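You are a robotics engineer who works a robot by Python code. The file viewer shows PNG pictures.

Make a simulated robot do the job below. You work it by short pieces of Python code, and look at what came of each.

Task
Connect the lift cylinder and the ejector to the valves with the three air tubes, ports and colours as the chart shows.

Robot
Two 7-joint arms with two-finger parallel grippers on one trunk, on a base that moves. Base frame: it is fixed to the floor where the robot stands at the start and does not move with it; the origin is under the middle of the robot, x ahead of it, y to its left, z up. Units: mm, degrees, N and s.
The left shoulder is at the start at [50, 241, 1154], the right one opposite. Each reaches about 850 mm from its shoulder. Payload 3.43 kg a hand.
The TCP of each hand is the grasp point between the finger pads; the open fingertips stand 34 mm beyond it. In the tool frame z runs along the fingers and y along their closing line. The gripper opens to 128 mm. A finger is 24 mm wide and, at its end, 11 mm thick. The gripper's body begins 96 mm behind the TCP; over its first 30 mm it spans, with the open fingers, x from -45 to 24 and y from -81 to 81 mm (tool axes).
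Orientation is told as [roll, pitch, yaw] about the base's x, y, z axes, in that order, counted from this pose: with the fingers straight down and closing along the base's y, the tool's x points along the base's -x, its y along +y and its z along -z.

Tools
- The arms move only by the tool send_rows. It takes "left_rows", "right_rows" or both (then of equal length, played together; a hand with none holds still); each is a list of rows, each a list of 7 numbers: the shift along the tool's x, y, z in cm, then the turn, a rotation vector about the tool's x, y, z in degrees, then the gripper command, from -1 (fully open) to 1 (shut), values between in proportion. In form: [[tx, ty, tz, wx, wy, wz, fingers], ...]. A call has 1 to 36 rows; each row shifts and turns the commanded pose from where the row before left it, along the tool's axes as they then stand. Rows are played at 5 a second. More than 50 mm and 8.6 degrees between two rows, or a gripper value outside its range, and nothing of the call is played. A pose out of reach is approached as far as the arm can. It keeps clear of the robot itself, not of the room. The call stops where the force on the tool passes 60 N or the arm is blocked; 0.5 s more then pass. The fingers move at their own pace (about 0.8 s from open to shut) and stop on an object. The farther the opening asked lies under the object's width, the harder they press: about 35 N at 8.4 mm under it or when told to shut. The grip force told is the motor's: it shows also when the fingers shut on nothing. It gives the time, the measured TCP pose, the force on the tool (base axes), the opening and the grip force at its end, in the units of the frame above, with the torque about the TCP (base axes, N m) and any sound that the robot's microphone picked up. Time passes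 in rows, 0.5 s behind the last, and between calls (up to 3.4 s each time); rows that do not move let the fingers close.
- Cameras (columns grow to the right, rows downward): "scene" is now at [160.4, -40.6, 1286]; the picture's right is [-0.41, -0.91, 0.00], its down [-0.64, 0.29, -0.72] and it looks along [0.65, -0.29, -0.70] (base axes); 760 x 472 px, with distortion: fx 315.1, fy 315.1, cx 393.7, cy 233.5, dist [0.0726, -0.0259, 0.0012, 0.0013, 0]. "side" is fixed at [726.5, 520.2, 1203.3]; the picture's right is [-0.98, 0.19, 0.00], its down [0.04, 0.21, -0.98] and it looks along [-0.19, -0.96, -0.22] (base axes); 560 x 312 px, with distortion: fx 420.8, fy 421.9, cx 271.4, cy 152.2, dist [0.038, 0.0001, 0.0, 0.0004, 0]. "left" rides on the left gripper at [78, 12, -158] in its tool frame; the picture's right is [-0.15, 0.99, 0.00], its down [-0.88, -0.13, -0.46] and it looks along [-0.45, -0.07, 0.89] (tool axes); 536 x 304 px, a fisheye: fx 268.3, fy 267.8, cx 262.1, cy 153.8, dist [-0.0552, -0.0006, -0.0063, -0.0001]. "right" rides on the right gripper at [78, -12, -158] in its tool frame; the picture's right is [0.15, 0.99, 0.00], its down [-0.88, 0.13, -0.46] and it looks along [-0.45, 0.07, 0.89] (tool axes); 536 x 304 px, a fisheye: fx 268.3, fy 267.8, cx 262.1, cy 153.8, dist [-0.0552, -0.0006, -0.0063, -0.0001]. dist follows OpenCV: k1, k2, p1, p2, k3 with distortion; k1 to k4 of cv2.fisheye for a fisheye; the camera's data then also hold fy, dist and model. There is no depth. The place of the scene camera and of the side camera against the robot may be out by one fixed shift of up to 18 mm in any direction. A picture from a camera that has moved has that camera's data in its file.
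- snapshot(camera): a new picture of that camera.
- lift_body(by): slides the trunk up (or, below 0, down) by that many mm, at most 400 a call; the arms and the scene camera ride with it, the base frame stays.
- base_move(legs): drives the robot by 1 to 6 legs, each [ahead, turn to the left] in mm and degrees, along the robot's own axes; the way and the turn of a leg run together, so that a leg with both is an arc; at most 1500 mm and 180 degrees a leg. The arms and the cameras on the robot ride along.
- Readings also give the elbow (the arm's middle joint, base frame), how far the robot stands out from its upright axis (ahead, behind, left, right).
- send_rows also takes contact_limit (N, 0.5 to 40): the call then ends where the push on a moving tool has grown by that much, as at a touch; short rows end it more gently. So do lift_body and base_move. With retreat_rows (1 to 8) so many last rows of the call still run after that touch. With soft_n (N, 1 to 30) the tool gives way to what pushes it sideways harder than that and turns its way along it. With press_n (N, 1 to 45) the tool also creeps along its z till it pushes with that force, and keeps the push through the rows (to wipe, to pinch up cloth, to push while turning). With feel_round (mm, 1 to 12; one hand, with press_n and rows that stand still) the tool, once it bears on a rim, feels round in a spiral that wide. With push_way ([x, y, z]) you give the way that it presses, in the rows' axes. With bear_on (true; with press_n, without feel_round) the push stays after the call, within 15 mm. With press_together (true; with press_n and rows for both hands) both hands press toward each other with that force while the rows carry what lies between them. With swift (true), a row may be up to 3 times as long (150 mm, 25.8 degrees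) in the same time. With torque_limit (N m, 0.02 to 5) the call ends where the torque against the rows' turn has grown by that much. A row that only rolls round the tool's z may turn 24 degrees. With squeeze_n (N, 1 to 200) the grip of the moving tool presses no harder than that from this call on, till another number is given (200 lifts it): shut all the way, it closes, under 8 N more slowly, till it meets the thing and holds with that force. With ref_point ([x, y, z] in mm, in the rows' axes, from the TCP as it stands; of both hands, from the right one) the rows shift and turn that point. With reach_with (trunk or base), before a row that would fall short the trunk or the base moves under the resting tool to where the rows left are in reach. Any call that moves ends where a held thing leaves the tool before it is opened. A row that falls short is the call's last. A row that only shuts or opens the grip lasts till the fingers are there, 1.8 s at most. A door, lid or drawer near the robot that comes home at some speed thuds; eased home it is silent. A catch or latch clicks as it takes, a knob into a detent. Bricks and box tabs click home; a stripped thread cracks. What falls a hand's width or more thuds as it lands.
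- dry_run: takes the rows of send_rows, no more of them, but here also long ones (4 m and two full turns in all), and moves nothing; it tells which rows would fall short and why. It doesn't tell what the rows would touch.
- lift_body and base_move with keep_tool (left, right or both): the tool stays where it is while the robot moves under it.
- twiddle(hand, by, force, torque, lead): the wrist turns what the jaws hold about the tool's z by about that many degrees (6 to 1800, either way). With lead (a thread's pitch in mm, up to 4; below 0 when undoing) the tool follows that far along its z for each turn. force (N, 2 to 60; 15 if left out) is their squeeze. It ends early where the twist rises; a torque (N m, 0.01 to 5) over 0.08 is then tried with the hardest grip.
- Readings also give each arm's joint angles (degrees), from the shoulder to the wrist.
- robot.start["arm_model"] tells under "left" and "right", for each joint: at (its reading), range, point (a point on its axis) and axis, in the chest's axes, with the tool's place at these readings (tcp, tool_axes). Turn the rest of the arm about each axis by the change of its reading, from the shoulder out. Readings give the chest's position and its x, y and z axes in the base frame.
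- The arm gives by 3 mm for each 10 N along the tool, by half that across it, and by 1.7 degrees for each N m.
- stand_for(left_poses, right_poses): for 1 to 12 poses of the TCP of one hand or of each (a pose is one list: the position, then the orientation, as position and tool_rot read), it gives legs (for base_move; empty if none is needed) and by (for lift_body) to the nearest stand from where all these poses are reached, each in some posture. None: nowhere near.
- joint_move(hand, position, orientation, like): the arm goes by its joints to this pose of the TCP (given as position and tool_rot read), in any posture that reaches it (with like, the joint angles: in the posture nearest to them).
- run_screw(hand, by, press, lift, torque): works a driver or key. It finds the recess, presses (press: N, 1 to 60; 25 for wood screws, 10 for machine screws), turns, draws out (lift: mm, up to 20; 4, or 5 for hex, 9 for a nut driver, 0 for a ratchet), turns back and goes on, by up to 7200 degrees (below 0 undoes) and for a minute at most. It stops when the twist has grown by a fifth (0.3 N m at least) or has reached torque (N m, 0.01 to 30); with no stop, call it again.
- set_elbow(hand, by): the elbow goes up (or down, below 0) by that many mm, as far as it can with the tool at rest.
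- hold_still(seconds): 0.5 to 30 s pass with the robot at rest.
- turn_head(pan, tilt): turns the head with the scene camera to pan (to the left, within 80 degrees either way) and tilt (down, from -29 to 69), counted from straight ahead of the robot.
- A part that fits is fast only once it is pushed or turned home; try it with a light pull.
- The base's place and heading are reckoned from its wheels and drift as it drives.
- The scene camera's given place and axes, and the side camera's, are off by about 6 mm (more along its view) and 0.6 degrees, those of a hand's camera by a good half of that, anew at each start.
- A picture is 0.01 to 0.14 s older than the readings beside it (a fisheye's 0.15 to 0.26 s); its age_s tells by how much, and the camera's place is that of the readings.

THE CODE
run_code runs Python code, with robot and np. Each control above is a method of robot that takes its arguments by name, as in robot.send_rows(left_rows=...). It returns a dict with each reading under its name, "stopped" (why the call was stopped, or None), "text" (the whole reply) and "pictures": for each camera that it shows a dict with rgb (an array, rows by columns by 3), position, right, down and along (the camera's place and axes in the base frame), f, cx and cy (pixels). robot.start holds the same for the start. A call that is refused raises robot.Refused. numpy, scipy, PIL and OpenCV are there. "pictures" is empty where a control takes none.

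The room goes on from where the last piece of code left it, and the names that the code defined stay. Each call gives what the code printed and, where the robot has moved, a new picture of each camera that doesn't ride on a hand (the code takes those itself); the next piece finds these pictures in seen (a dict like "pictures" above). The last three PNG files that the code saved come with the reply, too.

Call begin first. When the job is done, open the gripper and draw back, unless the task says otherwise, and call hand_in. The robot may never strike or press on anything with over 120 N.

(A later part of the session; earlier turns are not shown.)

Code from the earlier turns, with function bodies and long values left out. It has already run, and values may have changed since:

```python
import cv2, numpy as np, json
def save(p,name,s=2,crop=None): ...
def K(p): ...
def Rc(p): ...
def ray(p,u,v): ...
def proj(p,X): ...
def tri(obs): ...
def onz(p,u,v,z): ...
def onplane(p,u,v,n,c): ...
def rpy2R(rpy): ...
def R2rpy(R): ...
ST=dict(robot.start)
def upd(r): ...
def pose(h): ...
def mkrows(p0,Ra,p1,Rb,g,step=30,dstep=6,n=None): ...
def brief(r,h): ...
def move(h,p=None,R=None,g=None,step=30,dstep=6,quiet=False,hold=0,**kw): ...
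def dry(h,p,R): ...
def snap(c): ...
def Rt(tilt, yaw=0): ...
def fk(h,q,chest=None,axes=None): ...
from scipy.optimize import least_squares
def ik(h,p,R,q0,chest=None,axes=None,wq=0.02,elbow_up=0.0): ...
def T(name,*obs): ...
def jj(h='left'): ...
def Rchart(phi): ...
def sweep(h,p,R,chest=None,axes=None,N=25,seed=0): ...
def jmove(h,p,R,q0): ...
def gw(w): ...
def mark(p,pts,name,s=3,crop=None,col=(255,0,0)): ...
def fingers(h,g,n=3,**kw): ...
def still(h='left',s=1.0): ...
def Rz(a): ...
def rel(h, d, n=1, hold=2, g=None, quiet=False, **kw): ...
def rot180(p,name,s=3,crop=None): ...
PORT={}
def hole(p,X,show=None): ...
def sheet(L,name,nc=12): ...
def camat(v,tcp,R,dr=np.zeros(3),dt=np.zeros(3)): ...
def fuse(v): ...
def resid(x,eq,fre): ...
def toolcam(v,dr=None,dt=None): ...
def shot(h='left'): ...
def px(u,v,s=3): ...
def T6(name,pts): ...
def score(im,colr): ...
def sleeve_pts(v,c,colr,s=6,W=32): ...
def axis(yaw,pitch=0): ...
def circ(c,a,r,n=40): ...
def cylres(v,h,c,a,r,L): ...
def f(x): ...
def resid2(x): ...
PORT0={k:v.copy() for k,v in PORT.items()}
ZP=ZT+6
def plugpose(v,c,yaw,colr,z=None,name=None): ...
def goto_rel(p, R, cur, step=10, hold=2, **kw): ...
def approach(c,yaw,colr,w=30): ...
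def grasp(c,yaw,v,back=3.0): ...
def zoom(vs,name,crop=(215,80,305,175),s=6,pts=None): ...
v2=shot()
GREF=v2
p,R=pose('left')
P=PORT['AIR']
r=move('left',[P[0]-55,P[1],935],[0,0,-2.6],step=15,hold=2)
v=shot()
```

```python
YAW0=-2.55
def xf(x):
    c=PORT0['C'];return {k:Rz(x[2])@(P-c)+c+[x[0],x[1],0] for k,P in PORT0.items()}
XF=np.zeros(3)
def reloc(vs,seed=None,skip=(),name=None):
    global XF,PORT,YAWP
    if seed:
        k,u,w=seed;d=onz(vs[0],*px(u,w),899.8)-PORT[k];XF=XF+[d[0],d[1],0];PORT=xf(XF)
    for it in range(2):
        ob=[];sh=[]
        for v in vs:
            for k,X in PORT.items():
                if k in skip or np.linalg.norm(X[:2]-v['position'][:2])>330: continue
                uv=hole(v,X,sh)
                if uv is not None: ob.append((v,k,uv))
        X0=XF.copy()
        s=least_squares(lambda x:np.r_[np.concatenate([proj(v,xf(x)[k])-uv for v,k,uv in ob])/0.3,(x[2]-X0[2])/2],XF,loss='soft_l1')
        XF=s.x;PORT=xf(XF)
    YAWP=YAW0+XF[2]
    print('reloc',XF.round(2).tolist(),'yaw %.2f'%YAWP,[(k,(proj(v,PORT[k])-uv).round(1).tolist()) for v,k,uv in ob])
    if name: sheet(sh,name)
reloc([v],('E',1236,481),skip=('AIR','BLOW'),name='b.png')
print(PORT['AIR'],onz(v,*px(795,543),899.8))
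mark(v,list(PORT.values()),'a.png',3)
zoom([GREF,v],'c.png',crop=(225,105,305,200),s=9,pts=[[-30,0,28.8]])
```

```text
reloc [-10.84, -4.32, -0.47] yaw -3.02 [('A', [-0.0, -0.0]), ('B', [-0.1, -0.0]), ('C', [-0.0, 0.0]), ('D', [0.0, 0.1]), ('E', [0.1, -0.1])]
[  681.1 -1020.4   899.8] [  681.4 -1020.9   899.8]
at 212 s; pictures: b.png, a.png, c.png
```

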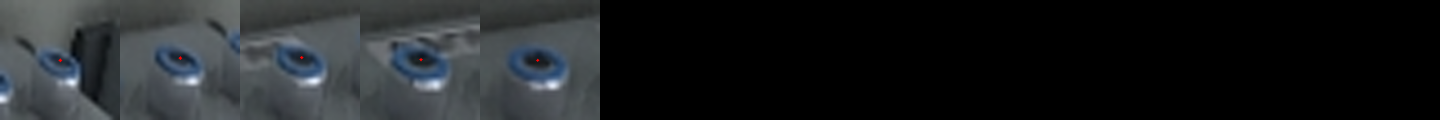

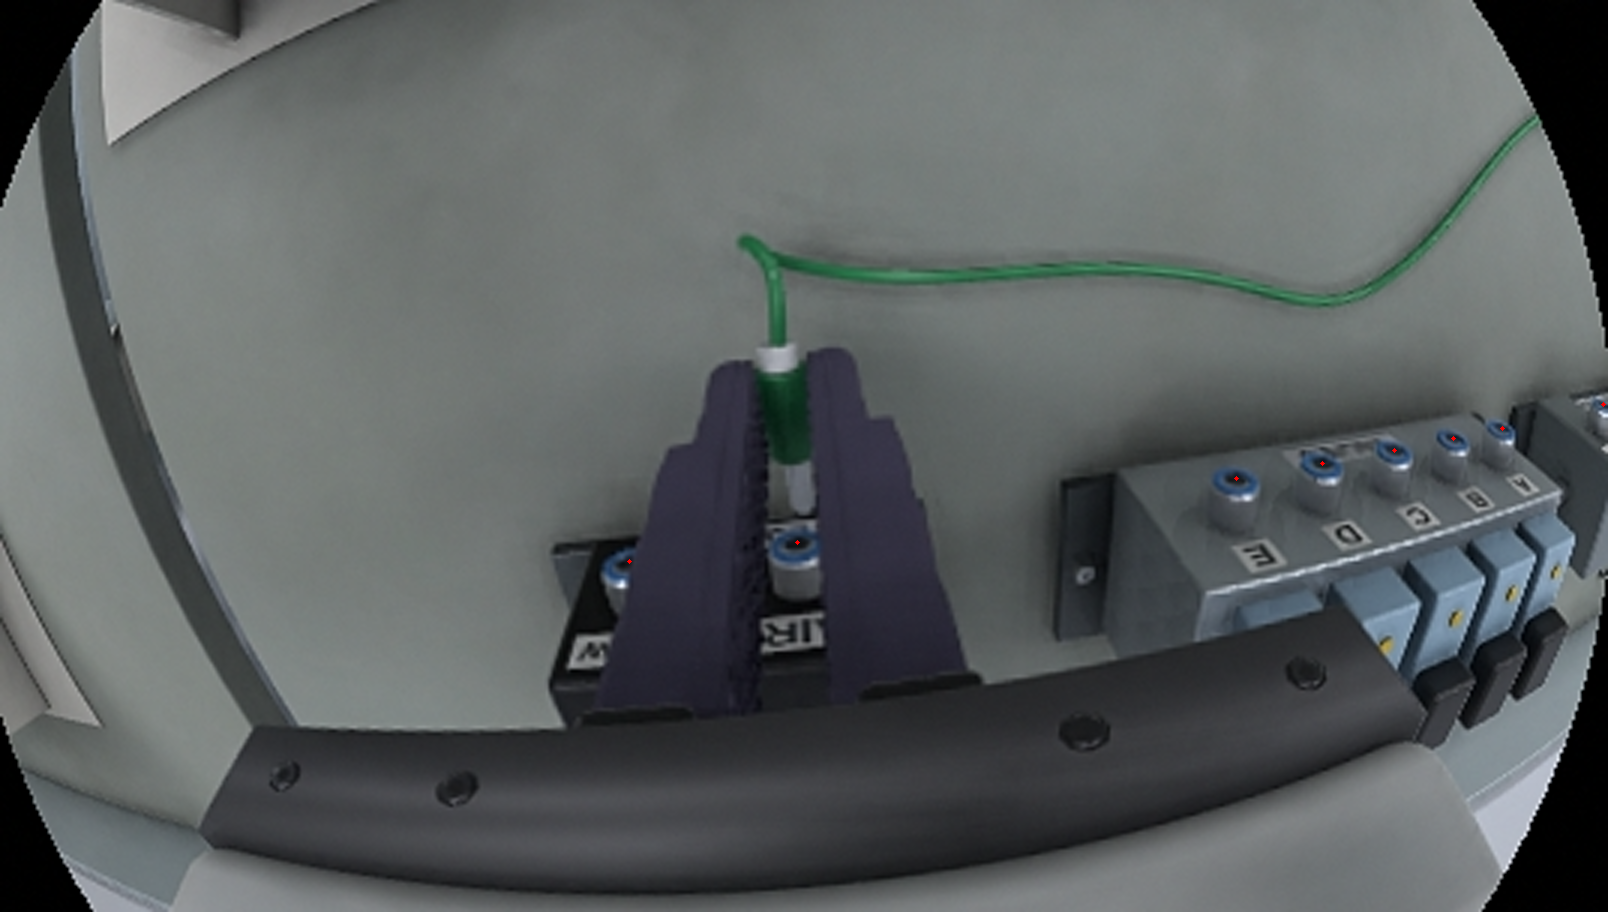

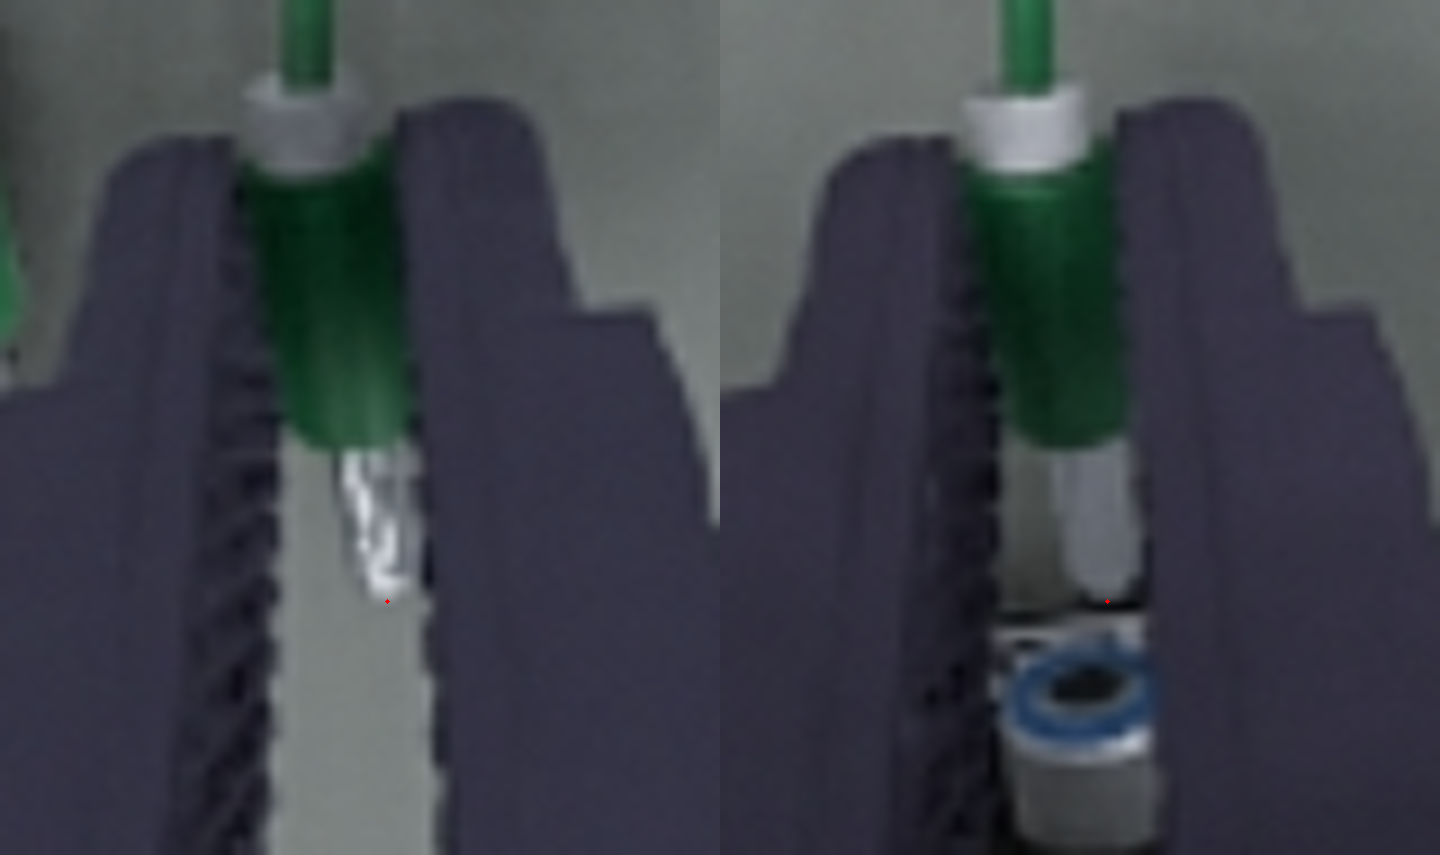

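```python
TIP=np.array([-29.7,0,28.6])
def hole2(v,X):
    # dark blob nearest to the predicted place (works with the ring partly hidden)
    u,w=proj(v,X);W=6;u0,w0=int(round(u))-W,int(round(w))-W;s=6
    im=cv2.resize(v['rgb'][w0:w0+2*W+1,u0:u0+2*W+1],None,fx=s,fy=s,interpolation=cv2.INTER_CUBIC).astype(float)
    b=im[...,2];yy,xx=np.mgrid[:b.shape[0],:b.shape[1]];c=np.array([(u-u0+.5)*s-.5,(w-w0+.5)*s-.5])
    for it in range(4):
        win=((xx-c[0])/(5.2*s))**2+((yy-c[1])/(3.3*s))**2<1
        lo,hi=np.percentile(b[win],4),np.percentile(b[win],85)
        wt=np.clip(lo+.6*(hi-lo)-b,0,.4*(hi-lo))*win;c=np.array([(wt*xx).sum(),(wt*yy).sum()])/wt.sum()
    return (c+.5)/s-.5+[u0,w0]
def aim(k,gap,n=3,first=True):
    R=rpy2R([0,0,YAWP]);a=axis(YAWP);zerr=[]
    v=shot()
    if first: goto_rel(PORT[k]-a*gap-R@TIP,R,v,step=5,hold=3,contact_limit=4)
    for i in range(n):
        v=shot();uv=hole2(v,PORT[k]);X=onz(v,*uv,899.8);tip=v['tcp']+v['R']@TIP
        e=X-a*gap-tip;zerr.append(e[2]);e[2]=np.mean(zerr)
        print('  hole',X,'pred',PORT[k],'err along/side/up %.1f %.1f %.1f'%(e@a,e@np.cross([0,0,1],a),e[2]),'rpy',R2rpy(v['R']))
        if i==n-1: break
        zerr=[z-e[2] for z in zerr]
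        rel('left',e,hold=3,quiet=True)
    u,w=proj(v,X)
    mark(v,[X,tip,tip+a*gap],'a.png',12,(225,115,305,200))
    return v
v=aim('AIR',7)
```

```text
-> [645.7, -1020.9, 927.8] [0.0, 0.4, -3.0] [0.1, 0.2, 0.6]  []
  hole [  682.5 -1022.1   899.8] pred [  681.1 -1020.4   899.8] err along/side/up 0.4 0.6 0.4 rpy [-0.   0.4 -2.9]
  hole [  682.5 -1020.4   899.8] pred [  681.1 -1020.4   899.8] err along/side/up 0.7 -0.1 -0.3 rpy [-0.   0.3 -3. ]
  hole [  682.5 -1020.3   899.8] pred [  681.1 -1020.4   899.8] err along/side/up 0.7 -0.0 -0.2 rpy [-0.   0.3 -3. ]
at 215 s; pictures: scene, side, a.png
```

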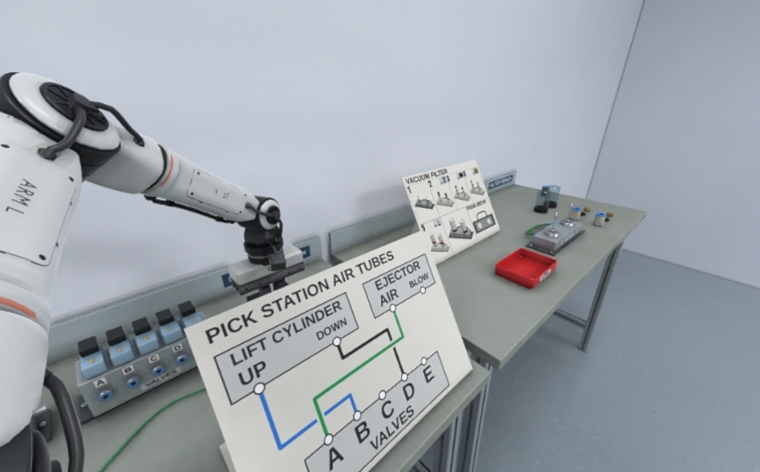

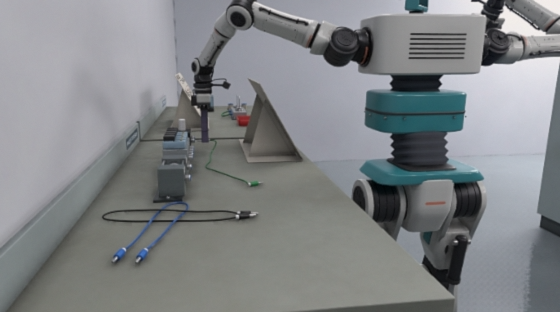

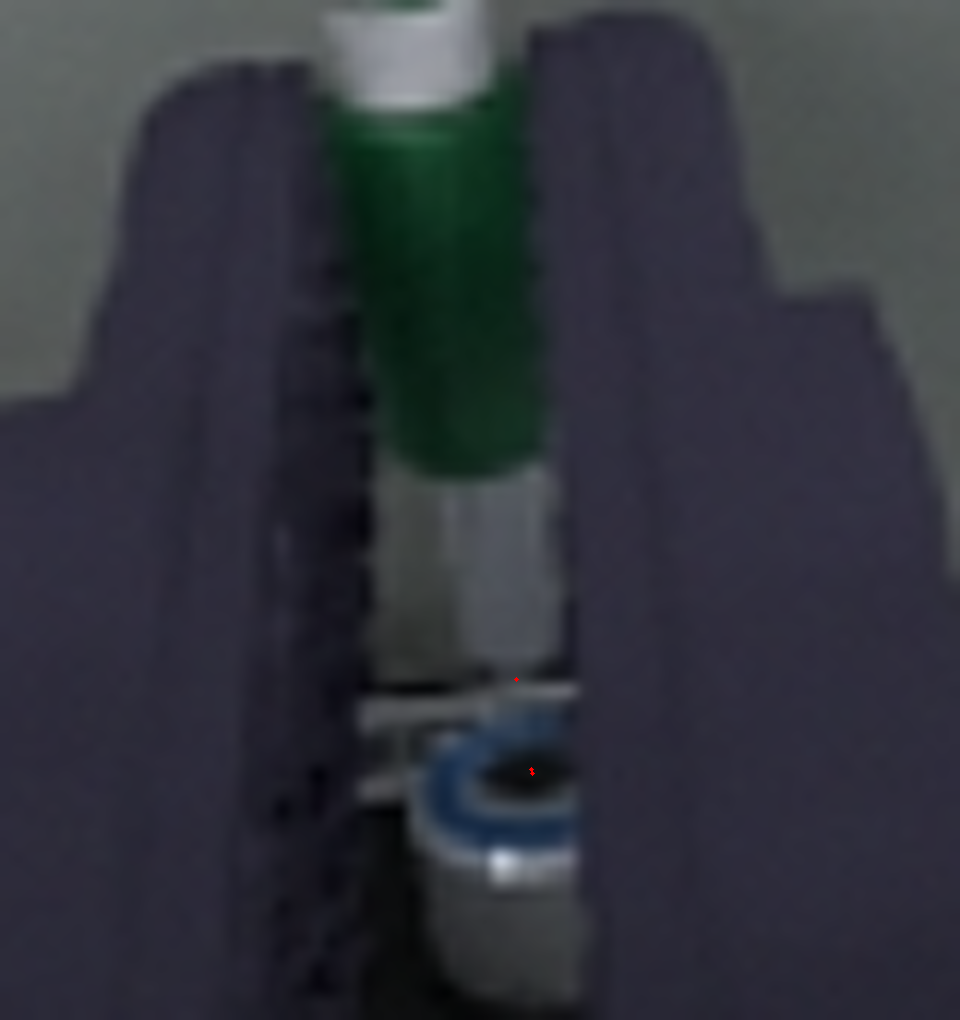

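```python
def extra(r): return [l for l in r['text'].split('\n') if not l.startswith(('t:','left_','right_','trunk travel','robot x','stands out','chest ','head pan','left joints allow'))]
def depth(k):
    p,R=pose('left');a=axis(YAWP);e=p+R@TIP-PORT[k];return np.array([e@a,e@np.cross([0,0,1],a),e[2]])
def push(k,step,n,fmax):
    a=axis(YAWP)
    for i in range(n):
        r=rel('left',a*step,hold=3,quiet=True);F=np.array(r['left_mean force'])
        print('  d',depth(k),'F',np.array([F@a,F@np.cross([0,0,1],a),F[2]]),'T',r['left_ft_torque'],'w',r['left_grip_width'],extra(r))
        if np.linalg.norm(F)>fmax or r['stopped'] or extra(r): break
    return r
r=push('AIR',1.5,14,6)
v=shot();save(v,'a.png',12,(225,115,305,200))
```

```text
d [-5.5  0.5 -0.4] F [-0.  -0.5 -0. ] T [0.0, 0.0, 0.04] w 11.6 []
  d [-3.2  0.2 -0.6] F [ 0.1 -0.2 -0.2] T [-0.01, 0.01, -0.01] w 11.6 []
  d [-1.8 -0.4 -0.4] F [ 0.2  0.1 -0.2] T [-0.03, -0.01, 0.01] w 11.6 []
  d [-0.1 -0.3 -0.1] F [-0.2  0.2  0.1] T [-0.02, -0.01, 0.01] w 11.6 []
  d [ 1.6 -0.5 -0.6] F [ 0.3  0.3 -0.2] T [0.04, -0.01, 0.05] w 11.6 []
  d [ 3.3 -0.4  0.1] F [ 0.2 -0.1 -0.5] T [0.04, 0.02, -0.04] w 11.6 []
  d [ 4.6 -0.1  1. ] F [ 0.   0.1 -0.3] T [0.02, -0.04, 0.0] w 11.6 []
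  d [ 5.8 -0.9  0.8] F [-1.5  0.4  0.5] T [0.0, 0.0, 0.04] w 11.6 []
  d [6.8 0.5 0.6] F [-1.9  1.4 -0.1] T [0.05, 0.03, 0.02] w 11.6 []
  d [ 8.1 -0.6  0.7] F [-4.1  2.2 -0.1] T [0.08, 0.16, 0.02] w 11.6 []
  d [9.6 0.6 1.1] F [-5.2  0.3 -0.3] T [0.05, 0.15, 0.0] w 11.6 []
  d [10.7 -1.1  0.5] F [-3.4  0.1 -0.2] T [0.01, 0.1, 0.02] w 11.6 []
  d [12.   0.1  1.2] F [-4.1  0.6 -0.6] T [-0.03, 0.1, 0.01] w 11.6 []
  d [13.3 -0.4 -0.3] F [-5.3  1.3  0.3] T [0.04, 0.13, 0.06] w 11.6 []
at 227 s; pictures: scene, side, a.png
```

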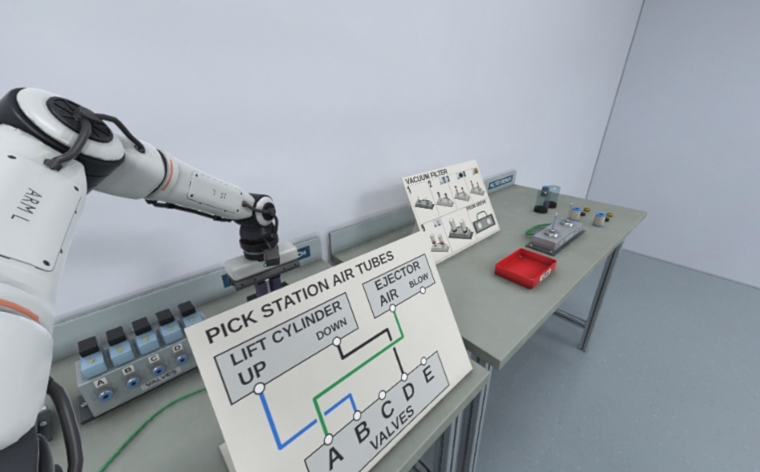

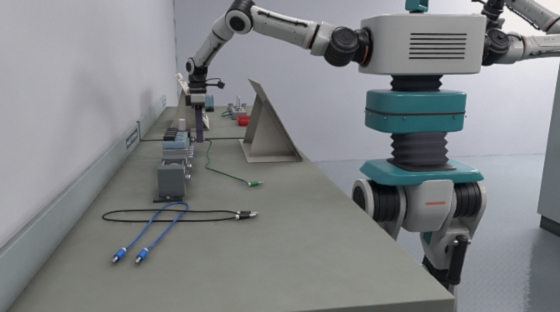

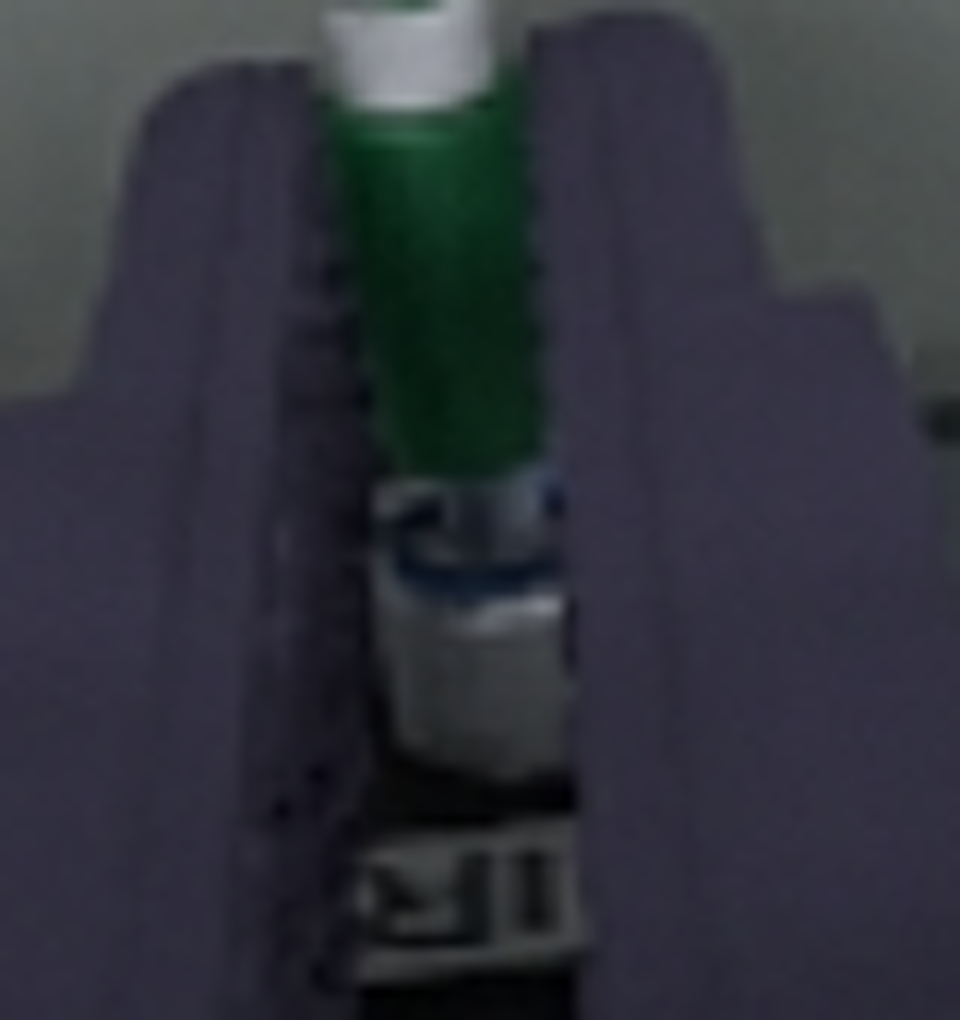

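```python
r=push('AIR',1.0,12,22)
v=shot();save(v,'a.png',12,(225,115,305,200))
```

```text
d [13.5 -0.4 -0.3] F [-6.3  1.5  1.2] T [0.09, 0.14, 0.06] w 11.6 []
  d [12.9 -0.5 -0.4] F [-8.2  1.4 -0. ] T [0.03, 0.22, 0.04] w 11.6 []
  d [12.9 -0.5 -0.4] F [-8.8  1.4  0.2] T [0.04, 0.26, 0.04] w 11.6 []
  d [14.6 -0.8 -0.2] F [-10.6   1.8  -0.1] T [0.09, 0.29, 0.09] w 11.6 []
  d [14.8 -0.8 -0.1] F [-11.4   1.5  -0.3] T [0.04, 0.32, 0.05] w 11.6 []
  d [13.8  0.1 -0.2] F [-13.1   1.2  -0.1] T [0.07, 0.34, 0.04] w 11.6 []
  d [13.9  0.2 -0.1] F [-13.4   1.3  -0.6] T [0.06, 0.39, 0.03] w 11.6 []
  d [18.8 -0.7  1. ] F [-10.1   1.6  -0.7] T [0.03, 0.26, 0.05] w 11.6 ['heard: snap']
at 234 s; pictures: scene, side, a.png
```

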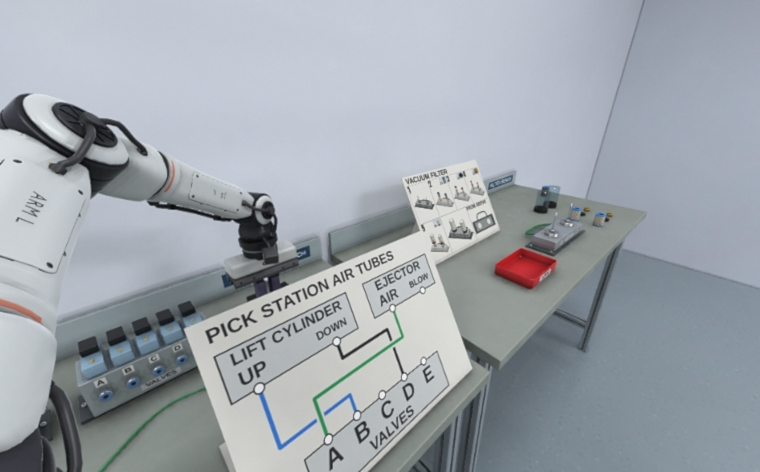

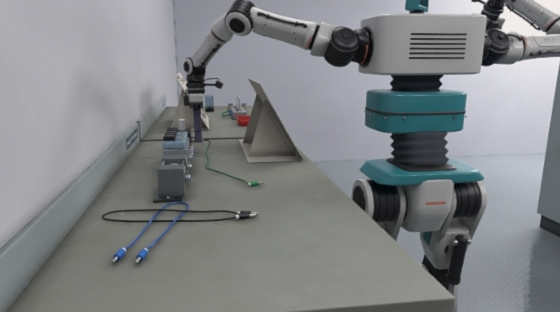

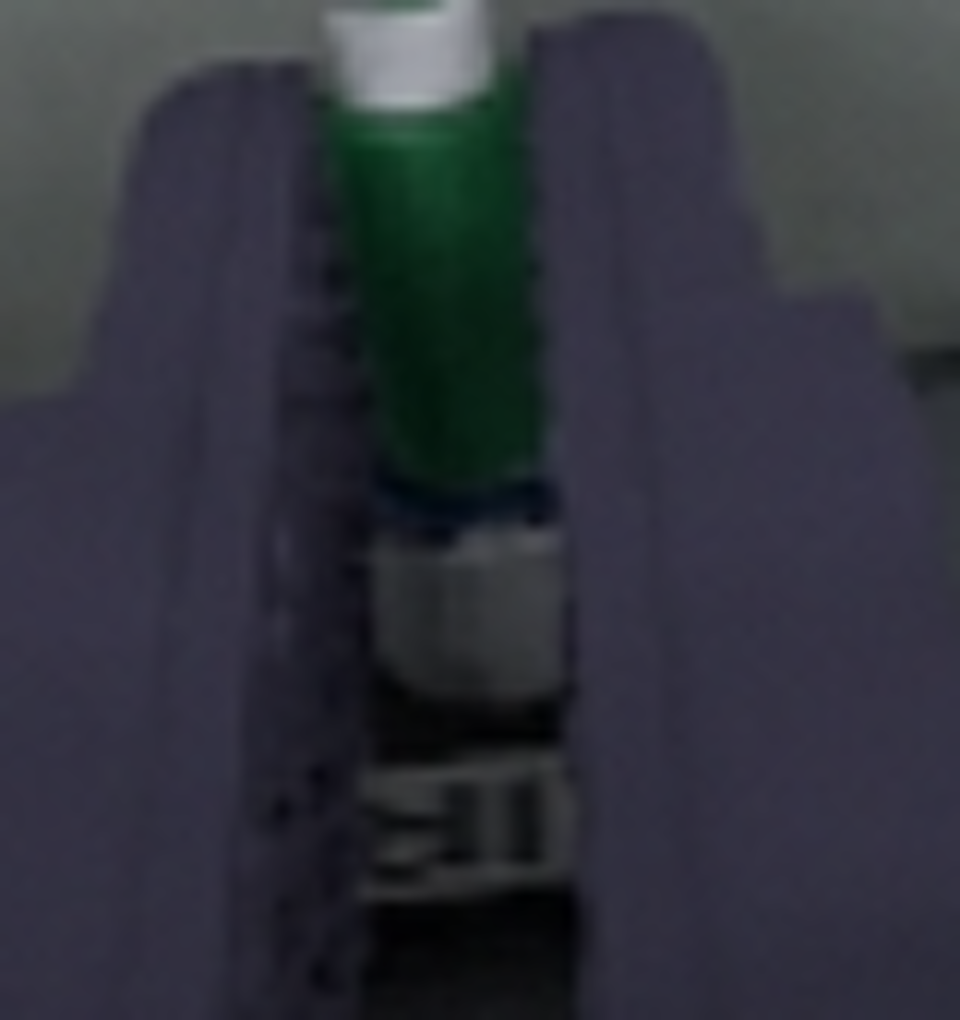

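```python
def verify(k):
    a=axis(YAWP)
    r=push(k,1.0,4,16.5)
    print(' pull')
    for i in range(18):
        F=np.array(ST['left_mean force'])@a
        r=rel('left',-a*(2.0 if F<-4 else 1.0),hold=3,quiet=True);F=np.array(r['left_mean force'])
        print('  d',depth(k),'Fa %.1f'%(F@a),extra(r))
        if F@a>6.5 or extra(r) or depth(k)[0]<14: break
    for i in range(5):
        F=np.array(ST['left_mean force'])
        if abs(F@a+0.5)<1.2: break
        r=rel('left',a*np.clip((F@a+0.5)/1.8,-3,3),hold=3,quiet=True)
    print('  rest',depth(k),ST['left_mean force'])
verify('AIR')
```

```text
d [17.   0.5 -1.4] F [-9.9  1.5  0.2] T [0.03, 0.26, 0.04] w 11.6 []
  d [17.3  0.4 -1.4] F [-11.7   1.2  -0.3] T [0.05, 0.29, 0.04] w 11.6 []
  d [17.3  0.5 -1.4] F [-14.1   1.4  -0.6] T [0.07, 0.36, 0.02] w 11.6 []
  d [17.3  0.5 -1.4] F [-15.6   0.3  -0.9] T [0.06, 0.41, 0.07] w 11.6 []
 pull
  d [17.4  0.6 -1.4] Fa -12.2 []
  d [17.4  0.5 -1.4] Fa -9.2 []
  d [17.4  0.5 -1.3] Fa -6.3 []
  d [17.4  0.5 -1.3] Fa -3.0 []
  d [17.4  0.6 -1.3] Fa -0.4 []
  d [17.3  0.5 -1.3] Fa 2.4 []
  d [17.4  0.6 -1.2] Fa 2.9 []
  d [17.4  0.5 -1.2] Fa 5.2 []
  d [18.8 -0.3  0.3] Fa 6.9 []
  rest [18.8 -0.4  0.2] [-1.51, 1.41, 0.1]
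at 248 s; pictures: scene, side
```

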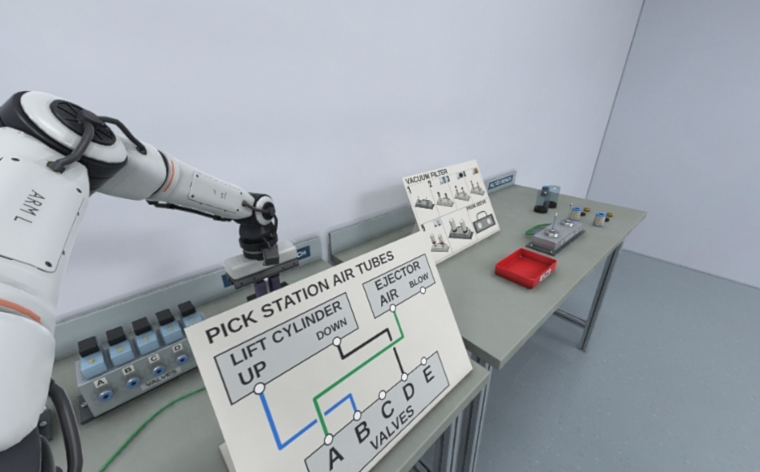

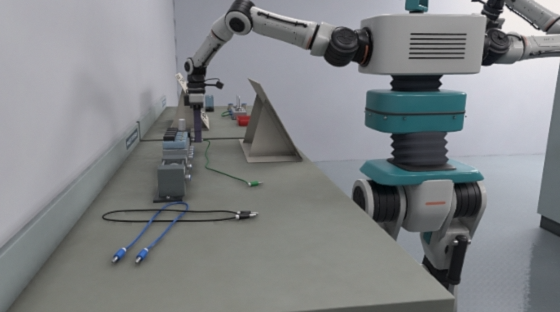

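```python
def release(name='b.png'):
    fingers('left',gw(20),3)
    rel('left',[0,0,25],n=3,hold=0,contact_limit=5)
    rel('left',np.array([0,0,20])-axis(YAWP)*15,n=2,g=gw(60),hold=2)
    v=shot();save(v,name,5,(130,60,400,230));return v
v=release()
r=move('left',[630,-900,1040],[0,0,20],quiet=True)
r=move('left',[600,-850,1050],[0,0,60],quiet=True);jj()
r=upd(robot.base_move(legs=[[-300,0]]));brief(r,'left');jj()
r=move('left',[570,-570,1010],[0,0,150],quiet=True);jj()
v=shot();save(v,'a.png',3)
```

```text
left t 249.1 pos [671.2, -1020.5, 929.8] rot [0.0, 0.1, -3.3] F [0.1, -0.5, 0.2] T [0.0, -0.01, 0.02] w 19.5 gf 0.0 stop None
    left joints allow a turn about the tool's z of: [60.0, -340.0]
   [670.3, -1020.7, 952.5] [-0.1, 0.1, -3.3] F [-0.3, -1.1, -0.1] T [-0.01, 0.01, 0.0] w 19.5  []
   [655.2, -1019.2, 973.1] [-0.1, 0.0, -3.3] F [-0.9, 0.2, 0.4] T [0.02, -0.02, 0.02] w 59.5  []
   q [21.0, 141.0, -60.9, 110.4, -46.8, 55.1, -58.1] elbow [466.7, -632.7, 1444.3] chest [16.4, -636.3, 1225.1] base [19.2, -634.5, -92.3]
left t 257.1 pos [611.7, -558.6, 1047.4] rot [0.0, 0.1, 59.8] F [-0.2, 0.9, -0.1] T [0.0, -0.01, -0.01] w 59.5 gf 0.1 stop None
   q [21.0, 141.0, -60.9, 110.3, -46.7, 55.2, -58.3] elbow [479.6, -341.2, 1446.0] chest [28.8, -343.7, 1225.9] base [26.2, -346.0, -92.7]
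   q [19.0, 138.6, -59.1, 118.6, -53.5, 48.4, 43.4] elbow [487.0, -353.9, 1435.6] chest [28.6, -343.8, 1225.4] base [26.2, -345.6, -92.7]
at 261 s; pictures: scene, side, b.png, a.png
```

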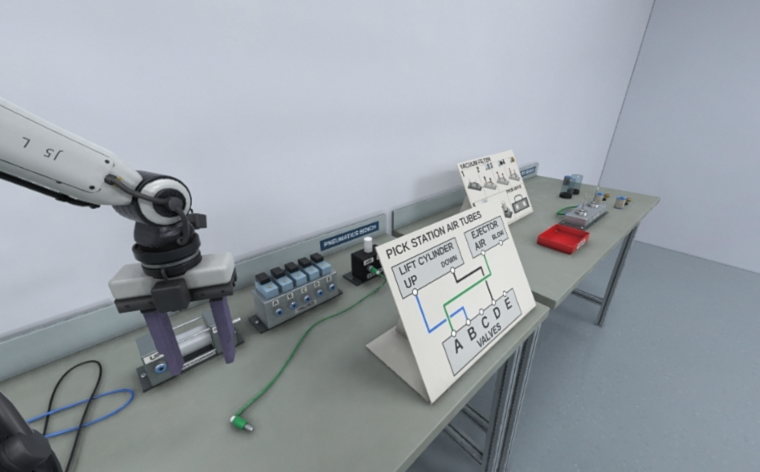

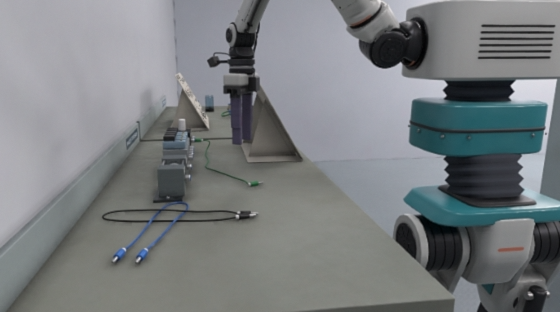

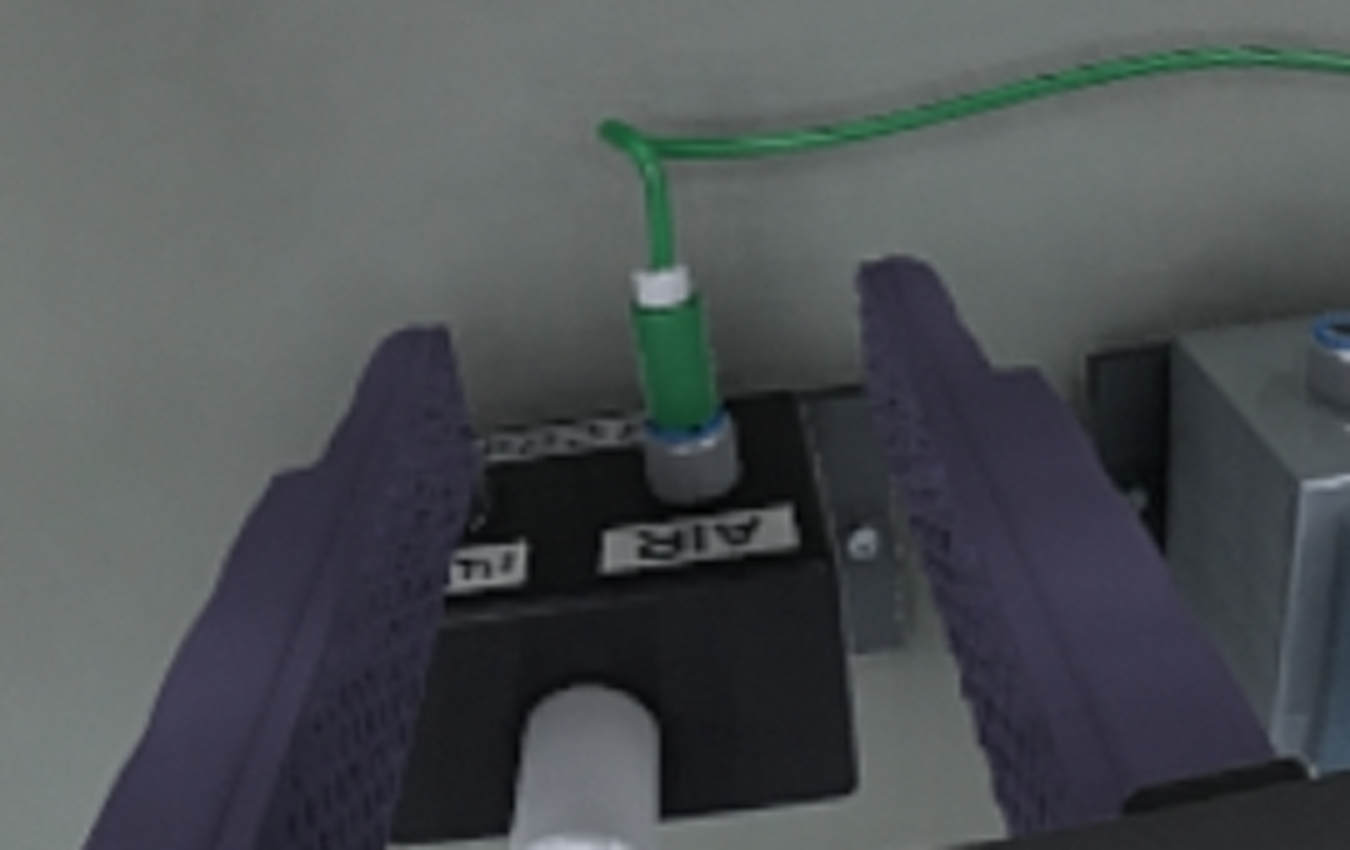

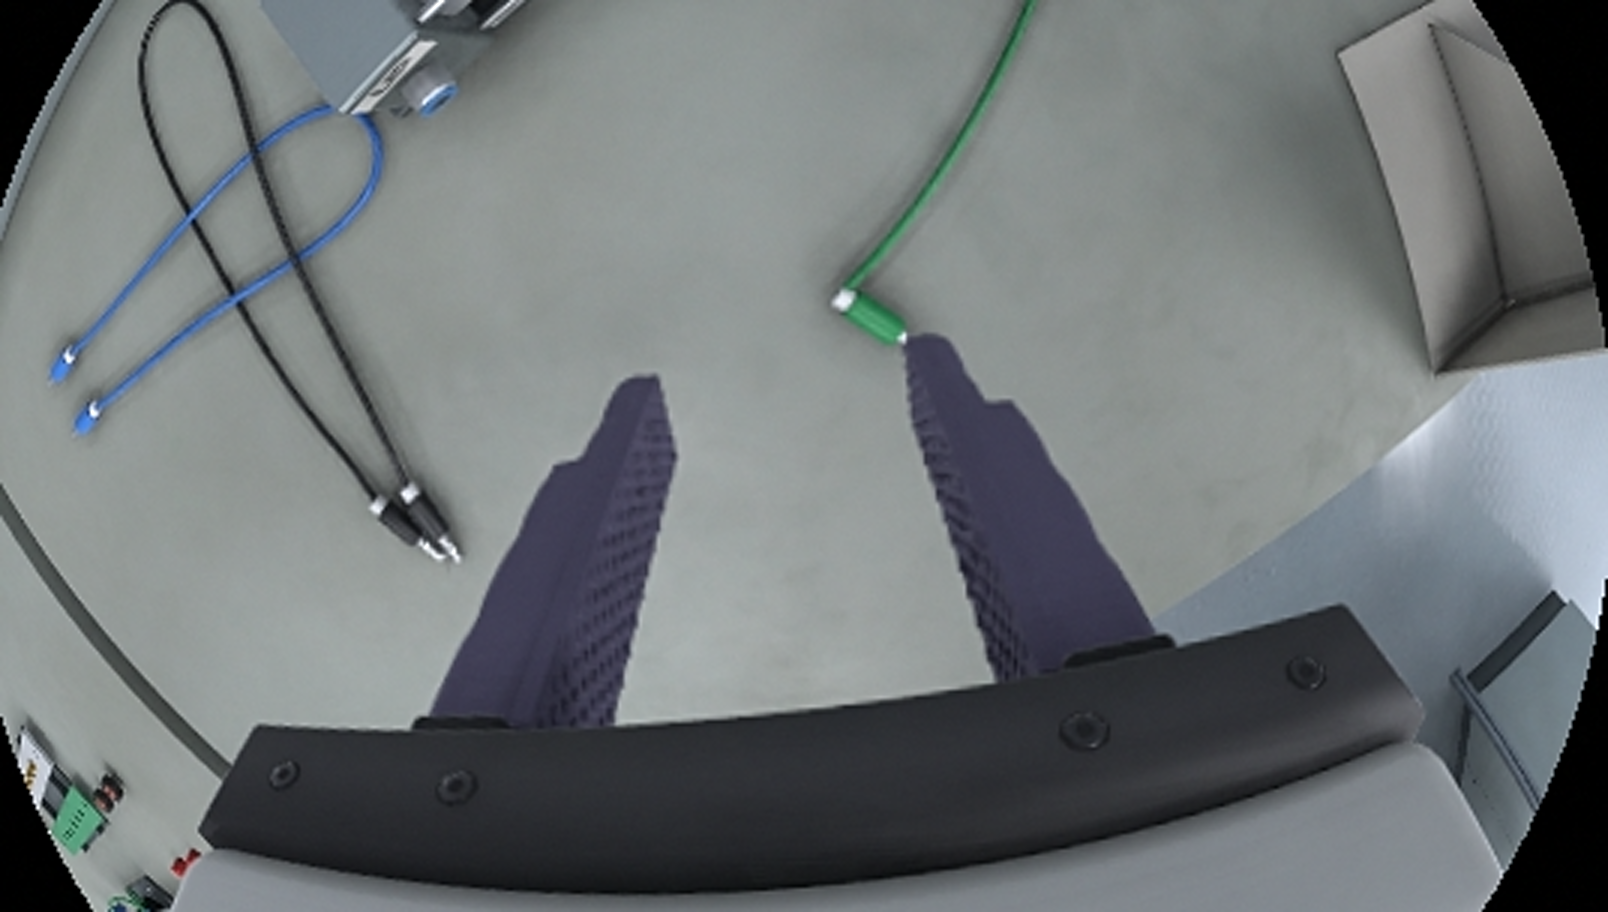

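```python
a=onz(v,*px(844,299),ZP);b=onz(v,*px(902,337),ZP);yaw=np.degrees(np.arctan2(*(b-a)[1::-1]))%360;print(a,b,yaw)
c=onz(v,*px(876,319),ZP)
r=move('left',c+[0,0,75],[0,0,yaw],g=gw(60),hold=2);jj()
v=shot();save(v,'a.png',8,(190,60,330,170))
```

```text
[ 549.6 -582.9  856.1] [ 522.4 -591.9  856.1] 198.19433786213793
left t 263.0 pos [534.2, -588.6, 930.4] rot [0.0, -0.3, -162.1] F [0.2, 0.9, 0.9] T [-0.02, 0.01, -0.03] w 59.5 gf 0.1 stop None
    left joints allow a turn about the tool's z of: [280.0, -120.0]
   q [-8.9, 135.9, -51.2, 121.9, -48.7, 24.3, 95.0] elbow [492.3, -456.8, 1431.7] chest [28.8, -343.5, 1225.4] base [26.2, -345.6, -92.7]
at 263 s; pictures: scene, side, a.png
```

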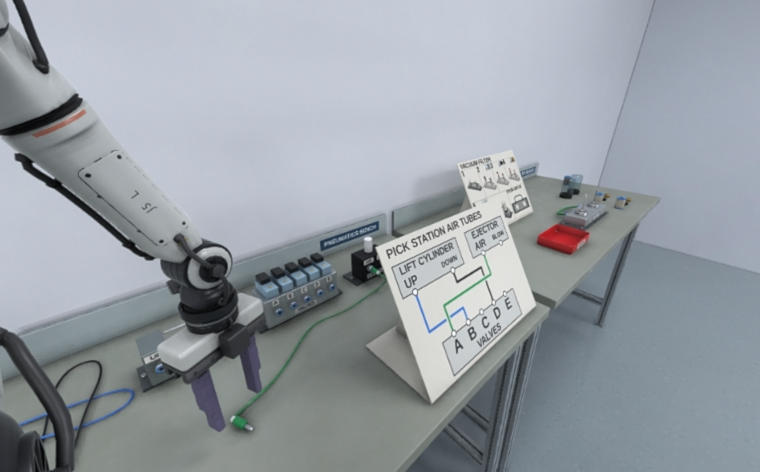

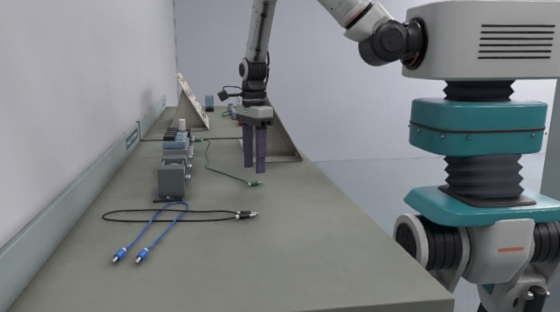

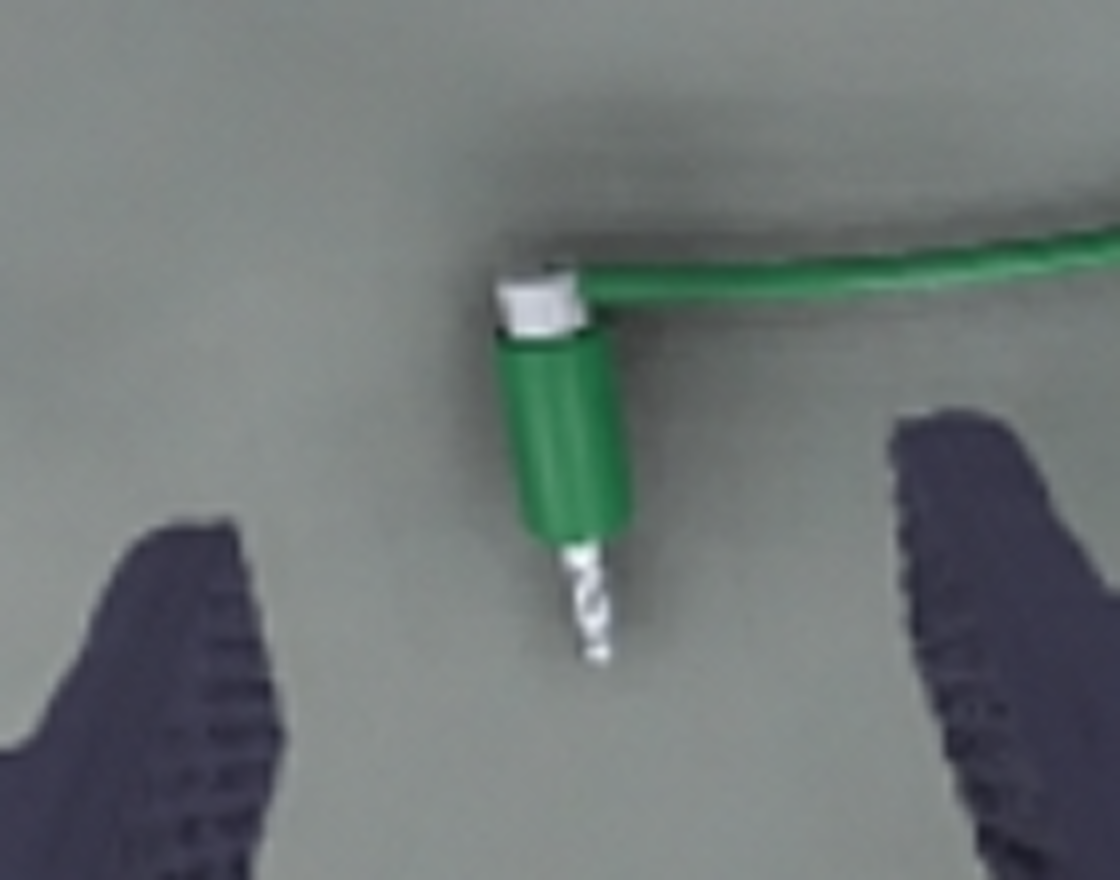

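```python
def sleeve_pts(v,c,colr,s=6,W=32):
    u,w=proj(v,c);u0,w0=max(0,int(u)-W),max(0,int(w)-W)
    im=cv2.resize(v['rgb'][w0:w0+2*W,u0:u0+2*W],None,fx=s,fy=s,interpolation=cv2.INTER_CUBIC)
    if colr=='black':
        f=im.astype(float);g=f.mean(2);bg=np.percentile(g,70);m=(g<0.56*bg)&(f[...,2]-f[...,1]<9)
    else:
        m=score(im,colr)>0.8
    m=cv2.morphologyEx(m.astype(np.uint8),cv2.MORPH_CLOSE,np.ones((9,9),np.uint8))
    m=cv2.morphologyEx(m,cv2.MORPH_OPEN,cv2.getStructuringElement(cv2.MORPH_ELLIPSE,(45,45)))&1 if False else m
    core=cv2.morphologyEx(m,cv2.MORPH_OPEN,cv2.getStructuringElement(cv2.MORPH_ELLIPSE,(49,49)))
    n,lab,st,ce=cv2.connectedComponentsWithStats(core)
    cc=np.array([(u-u0+.5)*s,(w-w0+.5)*s]);i=min([i for i in range(1,n) if st[i,4]>1500],key=lambda i:np.linalg.norm(ce[i]-cc))
    m=m&cv2.dilate((lab==i).astype(np.uint8),cv2.getStructuringElement(cv2.MORPH_ELLIPSE,(19,19)))
    h=cv2.convexHull(cv2.findNonZero(m))[:,0].astype(float)
    return (h+.5)/s-.5+[u0,w0]
c,yaw,v=approach(c,yaw,'green',w=26)
v0,v1=grasp(c,yaw,v,back=2.2)
r=rel('left',[0,0,30],n=3);v2=shot()
zoom([GREF,v0,v2],'b.png',pts=[TIP])
```

```text
plug [ 535.  -586.4  856.1] yaw 197.3 r 5.9 L 21.5 res 0.18 in tool [ 2.1 -1.  73.9]
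  -> [539.4, -585.4, 903.0] [0.4, 0.0, -162.6] [-0.4, -0.1, -0.1]  []
plug [ 535.3 -586.9  856.1] yaw 197.8 r 5.7 L 20.5 res 0.19 in tool [-3.8  0.4 47.5]
  -> [538.0, -588.4, 888.2] [-0.2, 0.3, -162.6] [0.1, -0.7, 2.0] stopped in row 6 (left hand): the force on the tool changed by as much as was asked; the commanded pose now lies on the row's line, as far along as the tool got []
touch [537.9, -588.4, 887.8] [-0.27, 0.69, 4.32]
   [537.9, -588.4, 888.3] [-0.3, 0.2, -162.6] F [0.7, 0.1, -0.5] T [-0.01, 0.02, 0.01] w 25.6  []
left t 269.4 pos [538.0, -588.5, 888.5] rot [-0.3, 0.2, -162.6] F [0.6, -0.1, -0.1] T [0.03, -0.03, 0.01] w 17.7 gf 0.8 stop None
    left joints allow a turn about the tool's z of: [290.0, -160.0]
left t 270.9 pos [538.0, -588.5, 888.5] rot [-0.3, 0.2, -162.6] F [0.1, 0.2, 0.1] T [0.03, 0.01, 0.02] w 11.6 gf 35.1 stop None
    left joints allow a turn about the tool's z of: [290.0, -160.0]
   [538.8, -588.0, 918.4] [-0.3, 0.2, -162.6] F [0.2, 0.0, -0.2] T [0.0, -0.02, 0.0] w 11.6  []
at 272 s; pictures: scene, side, a.png, b.png
```

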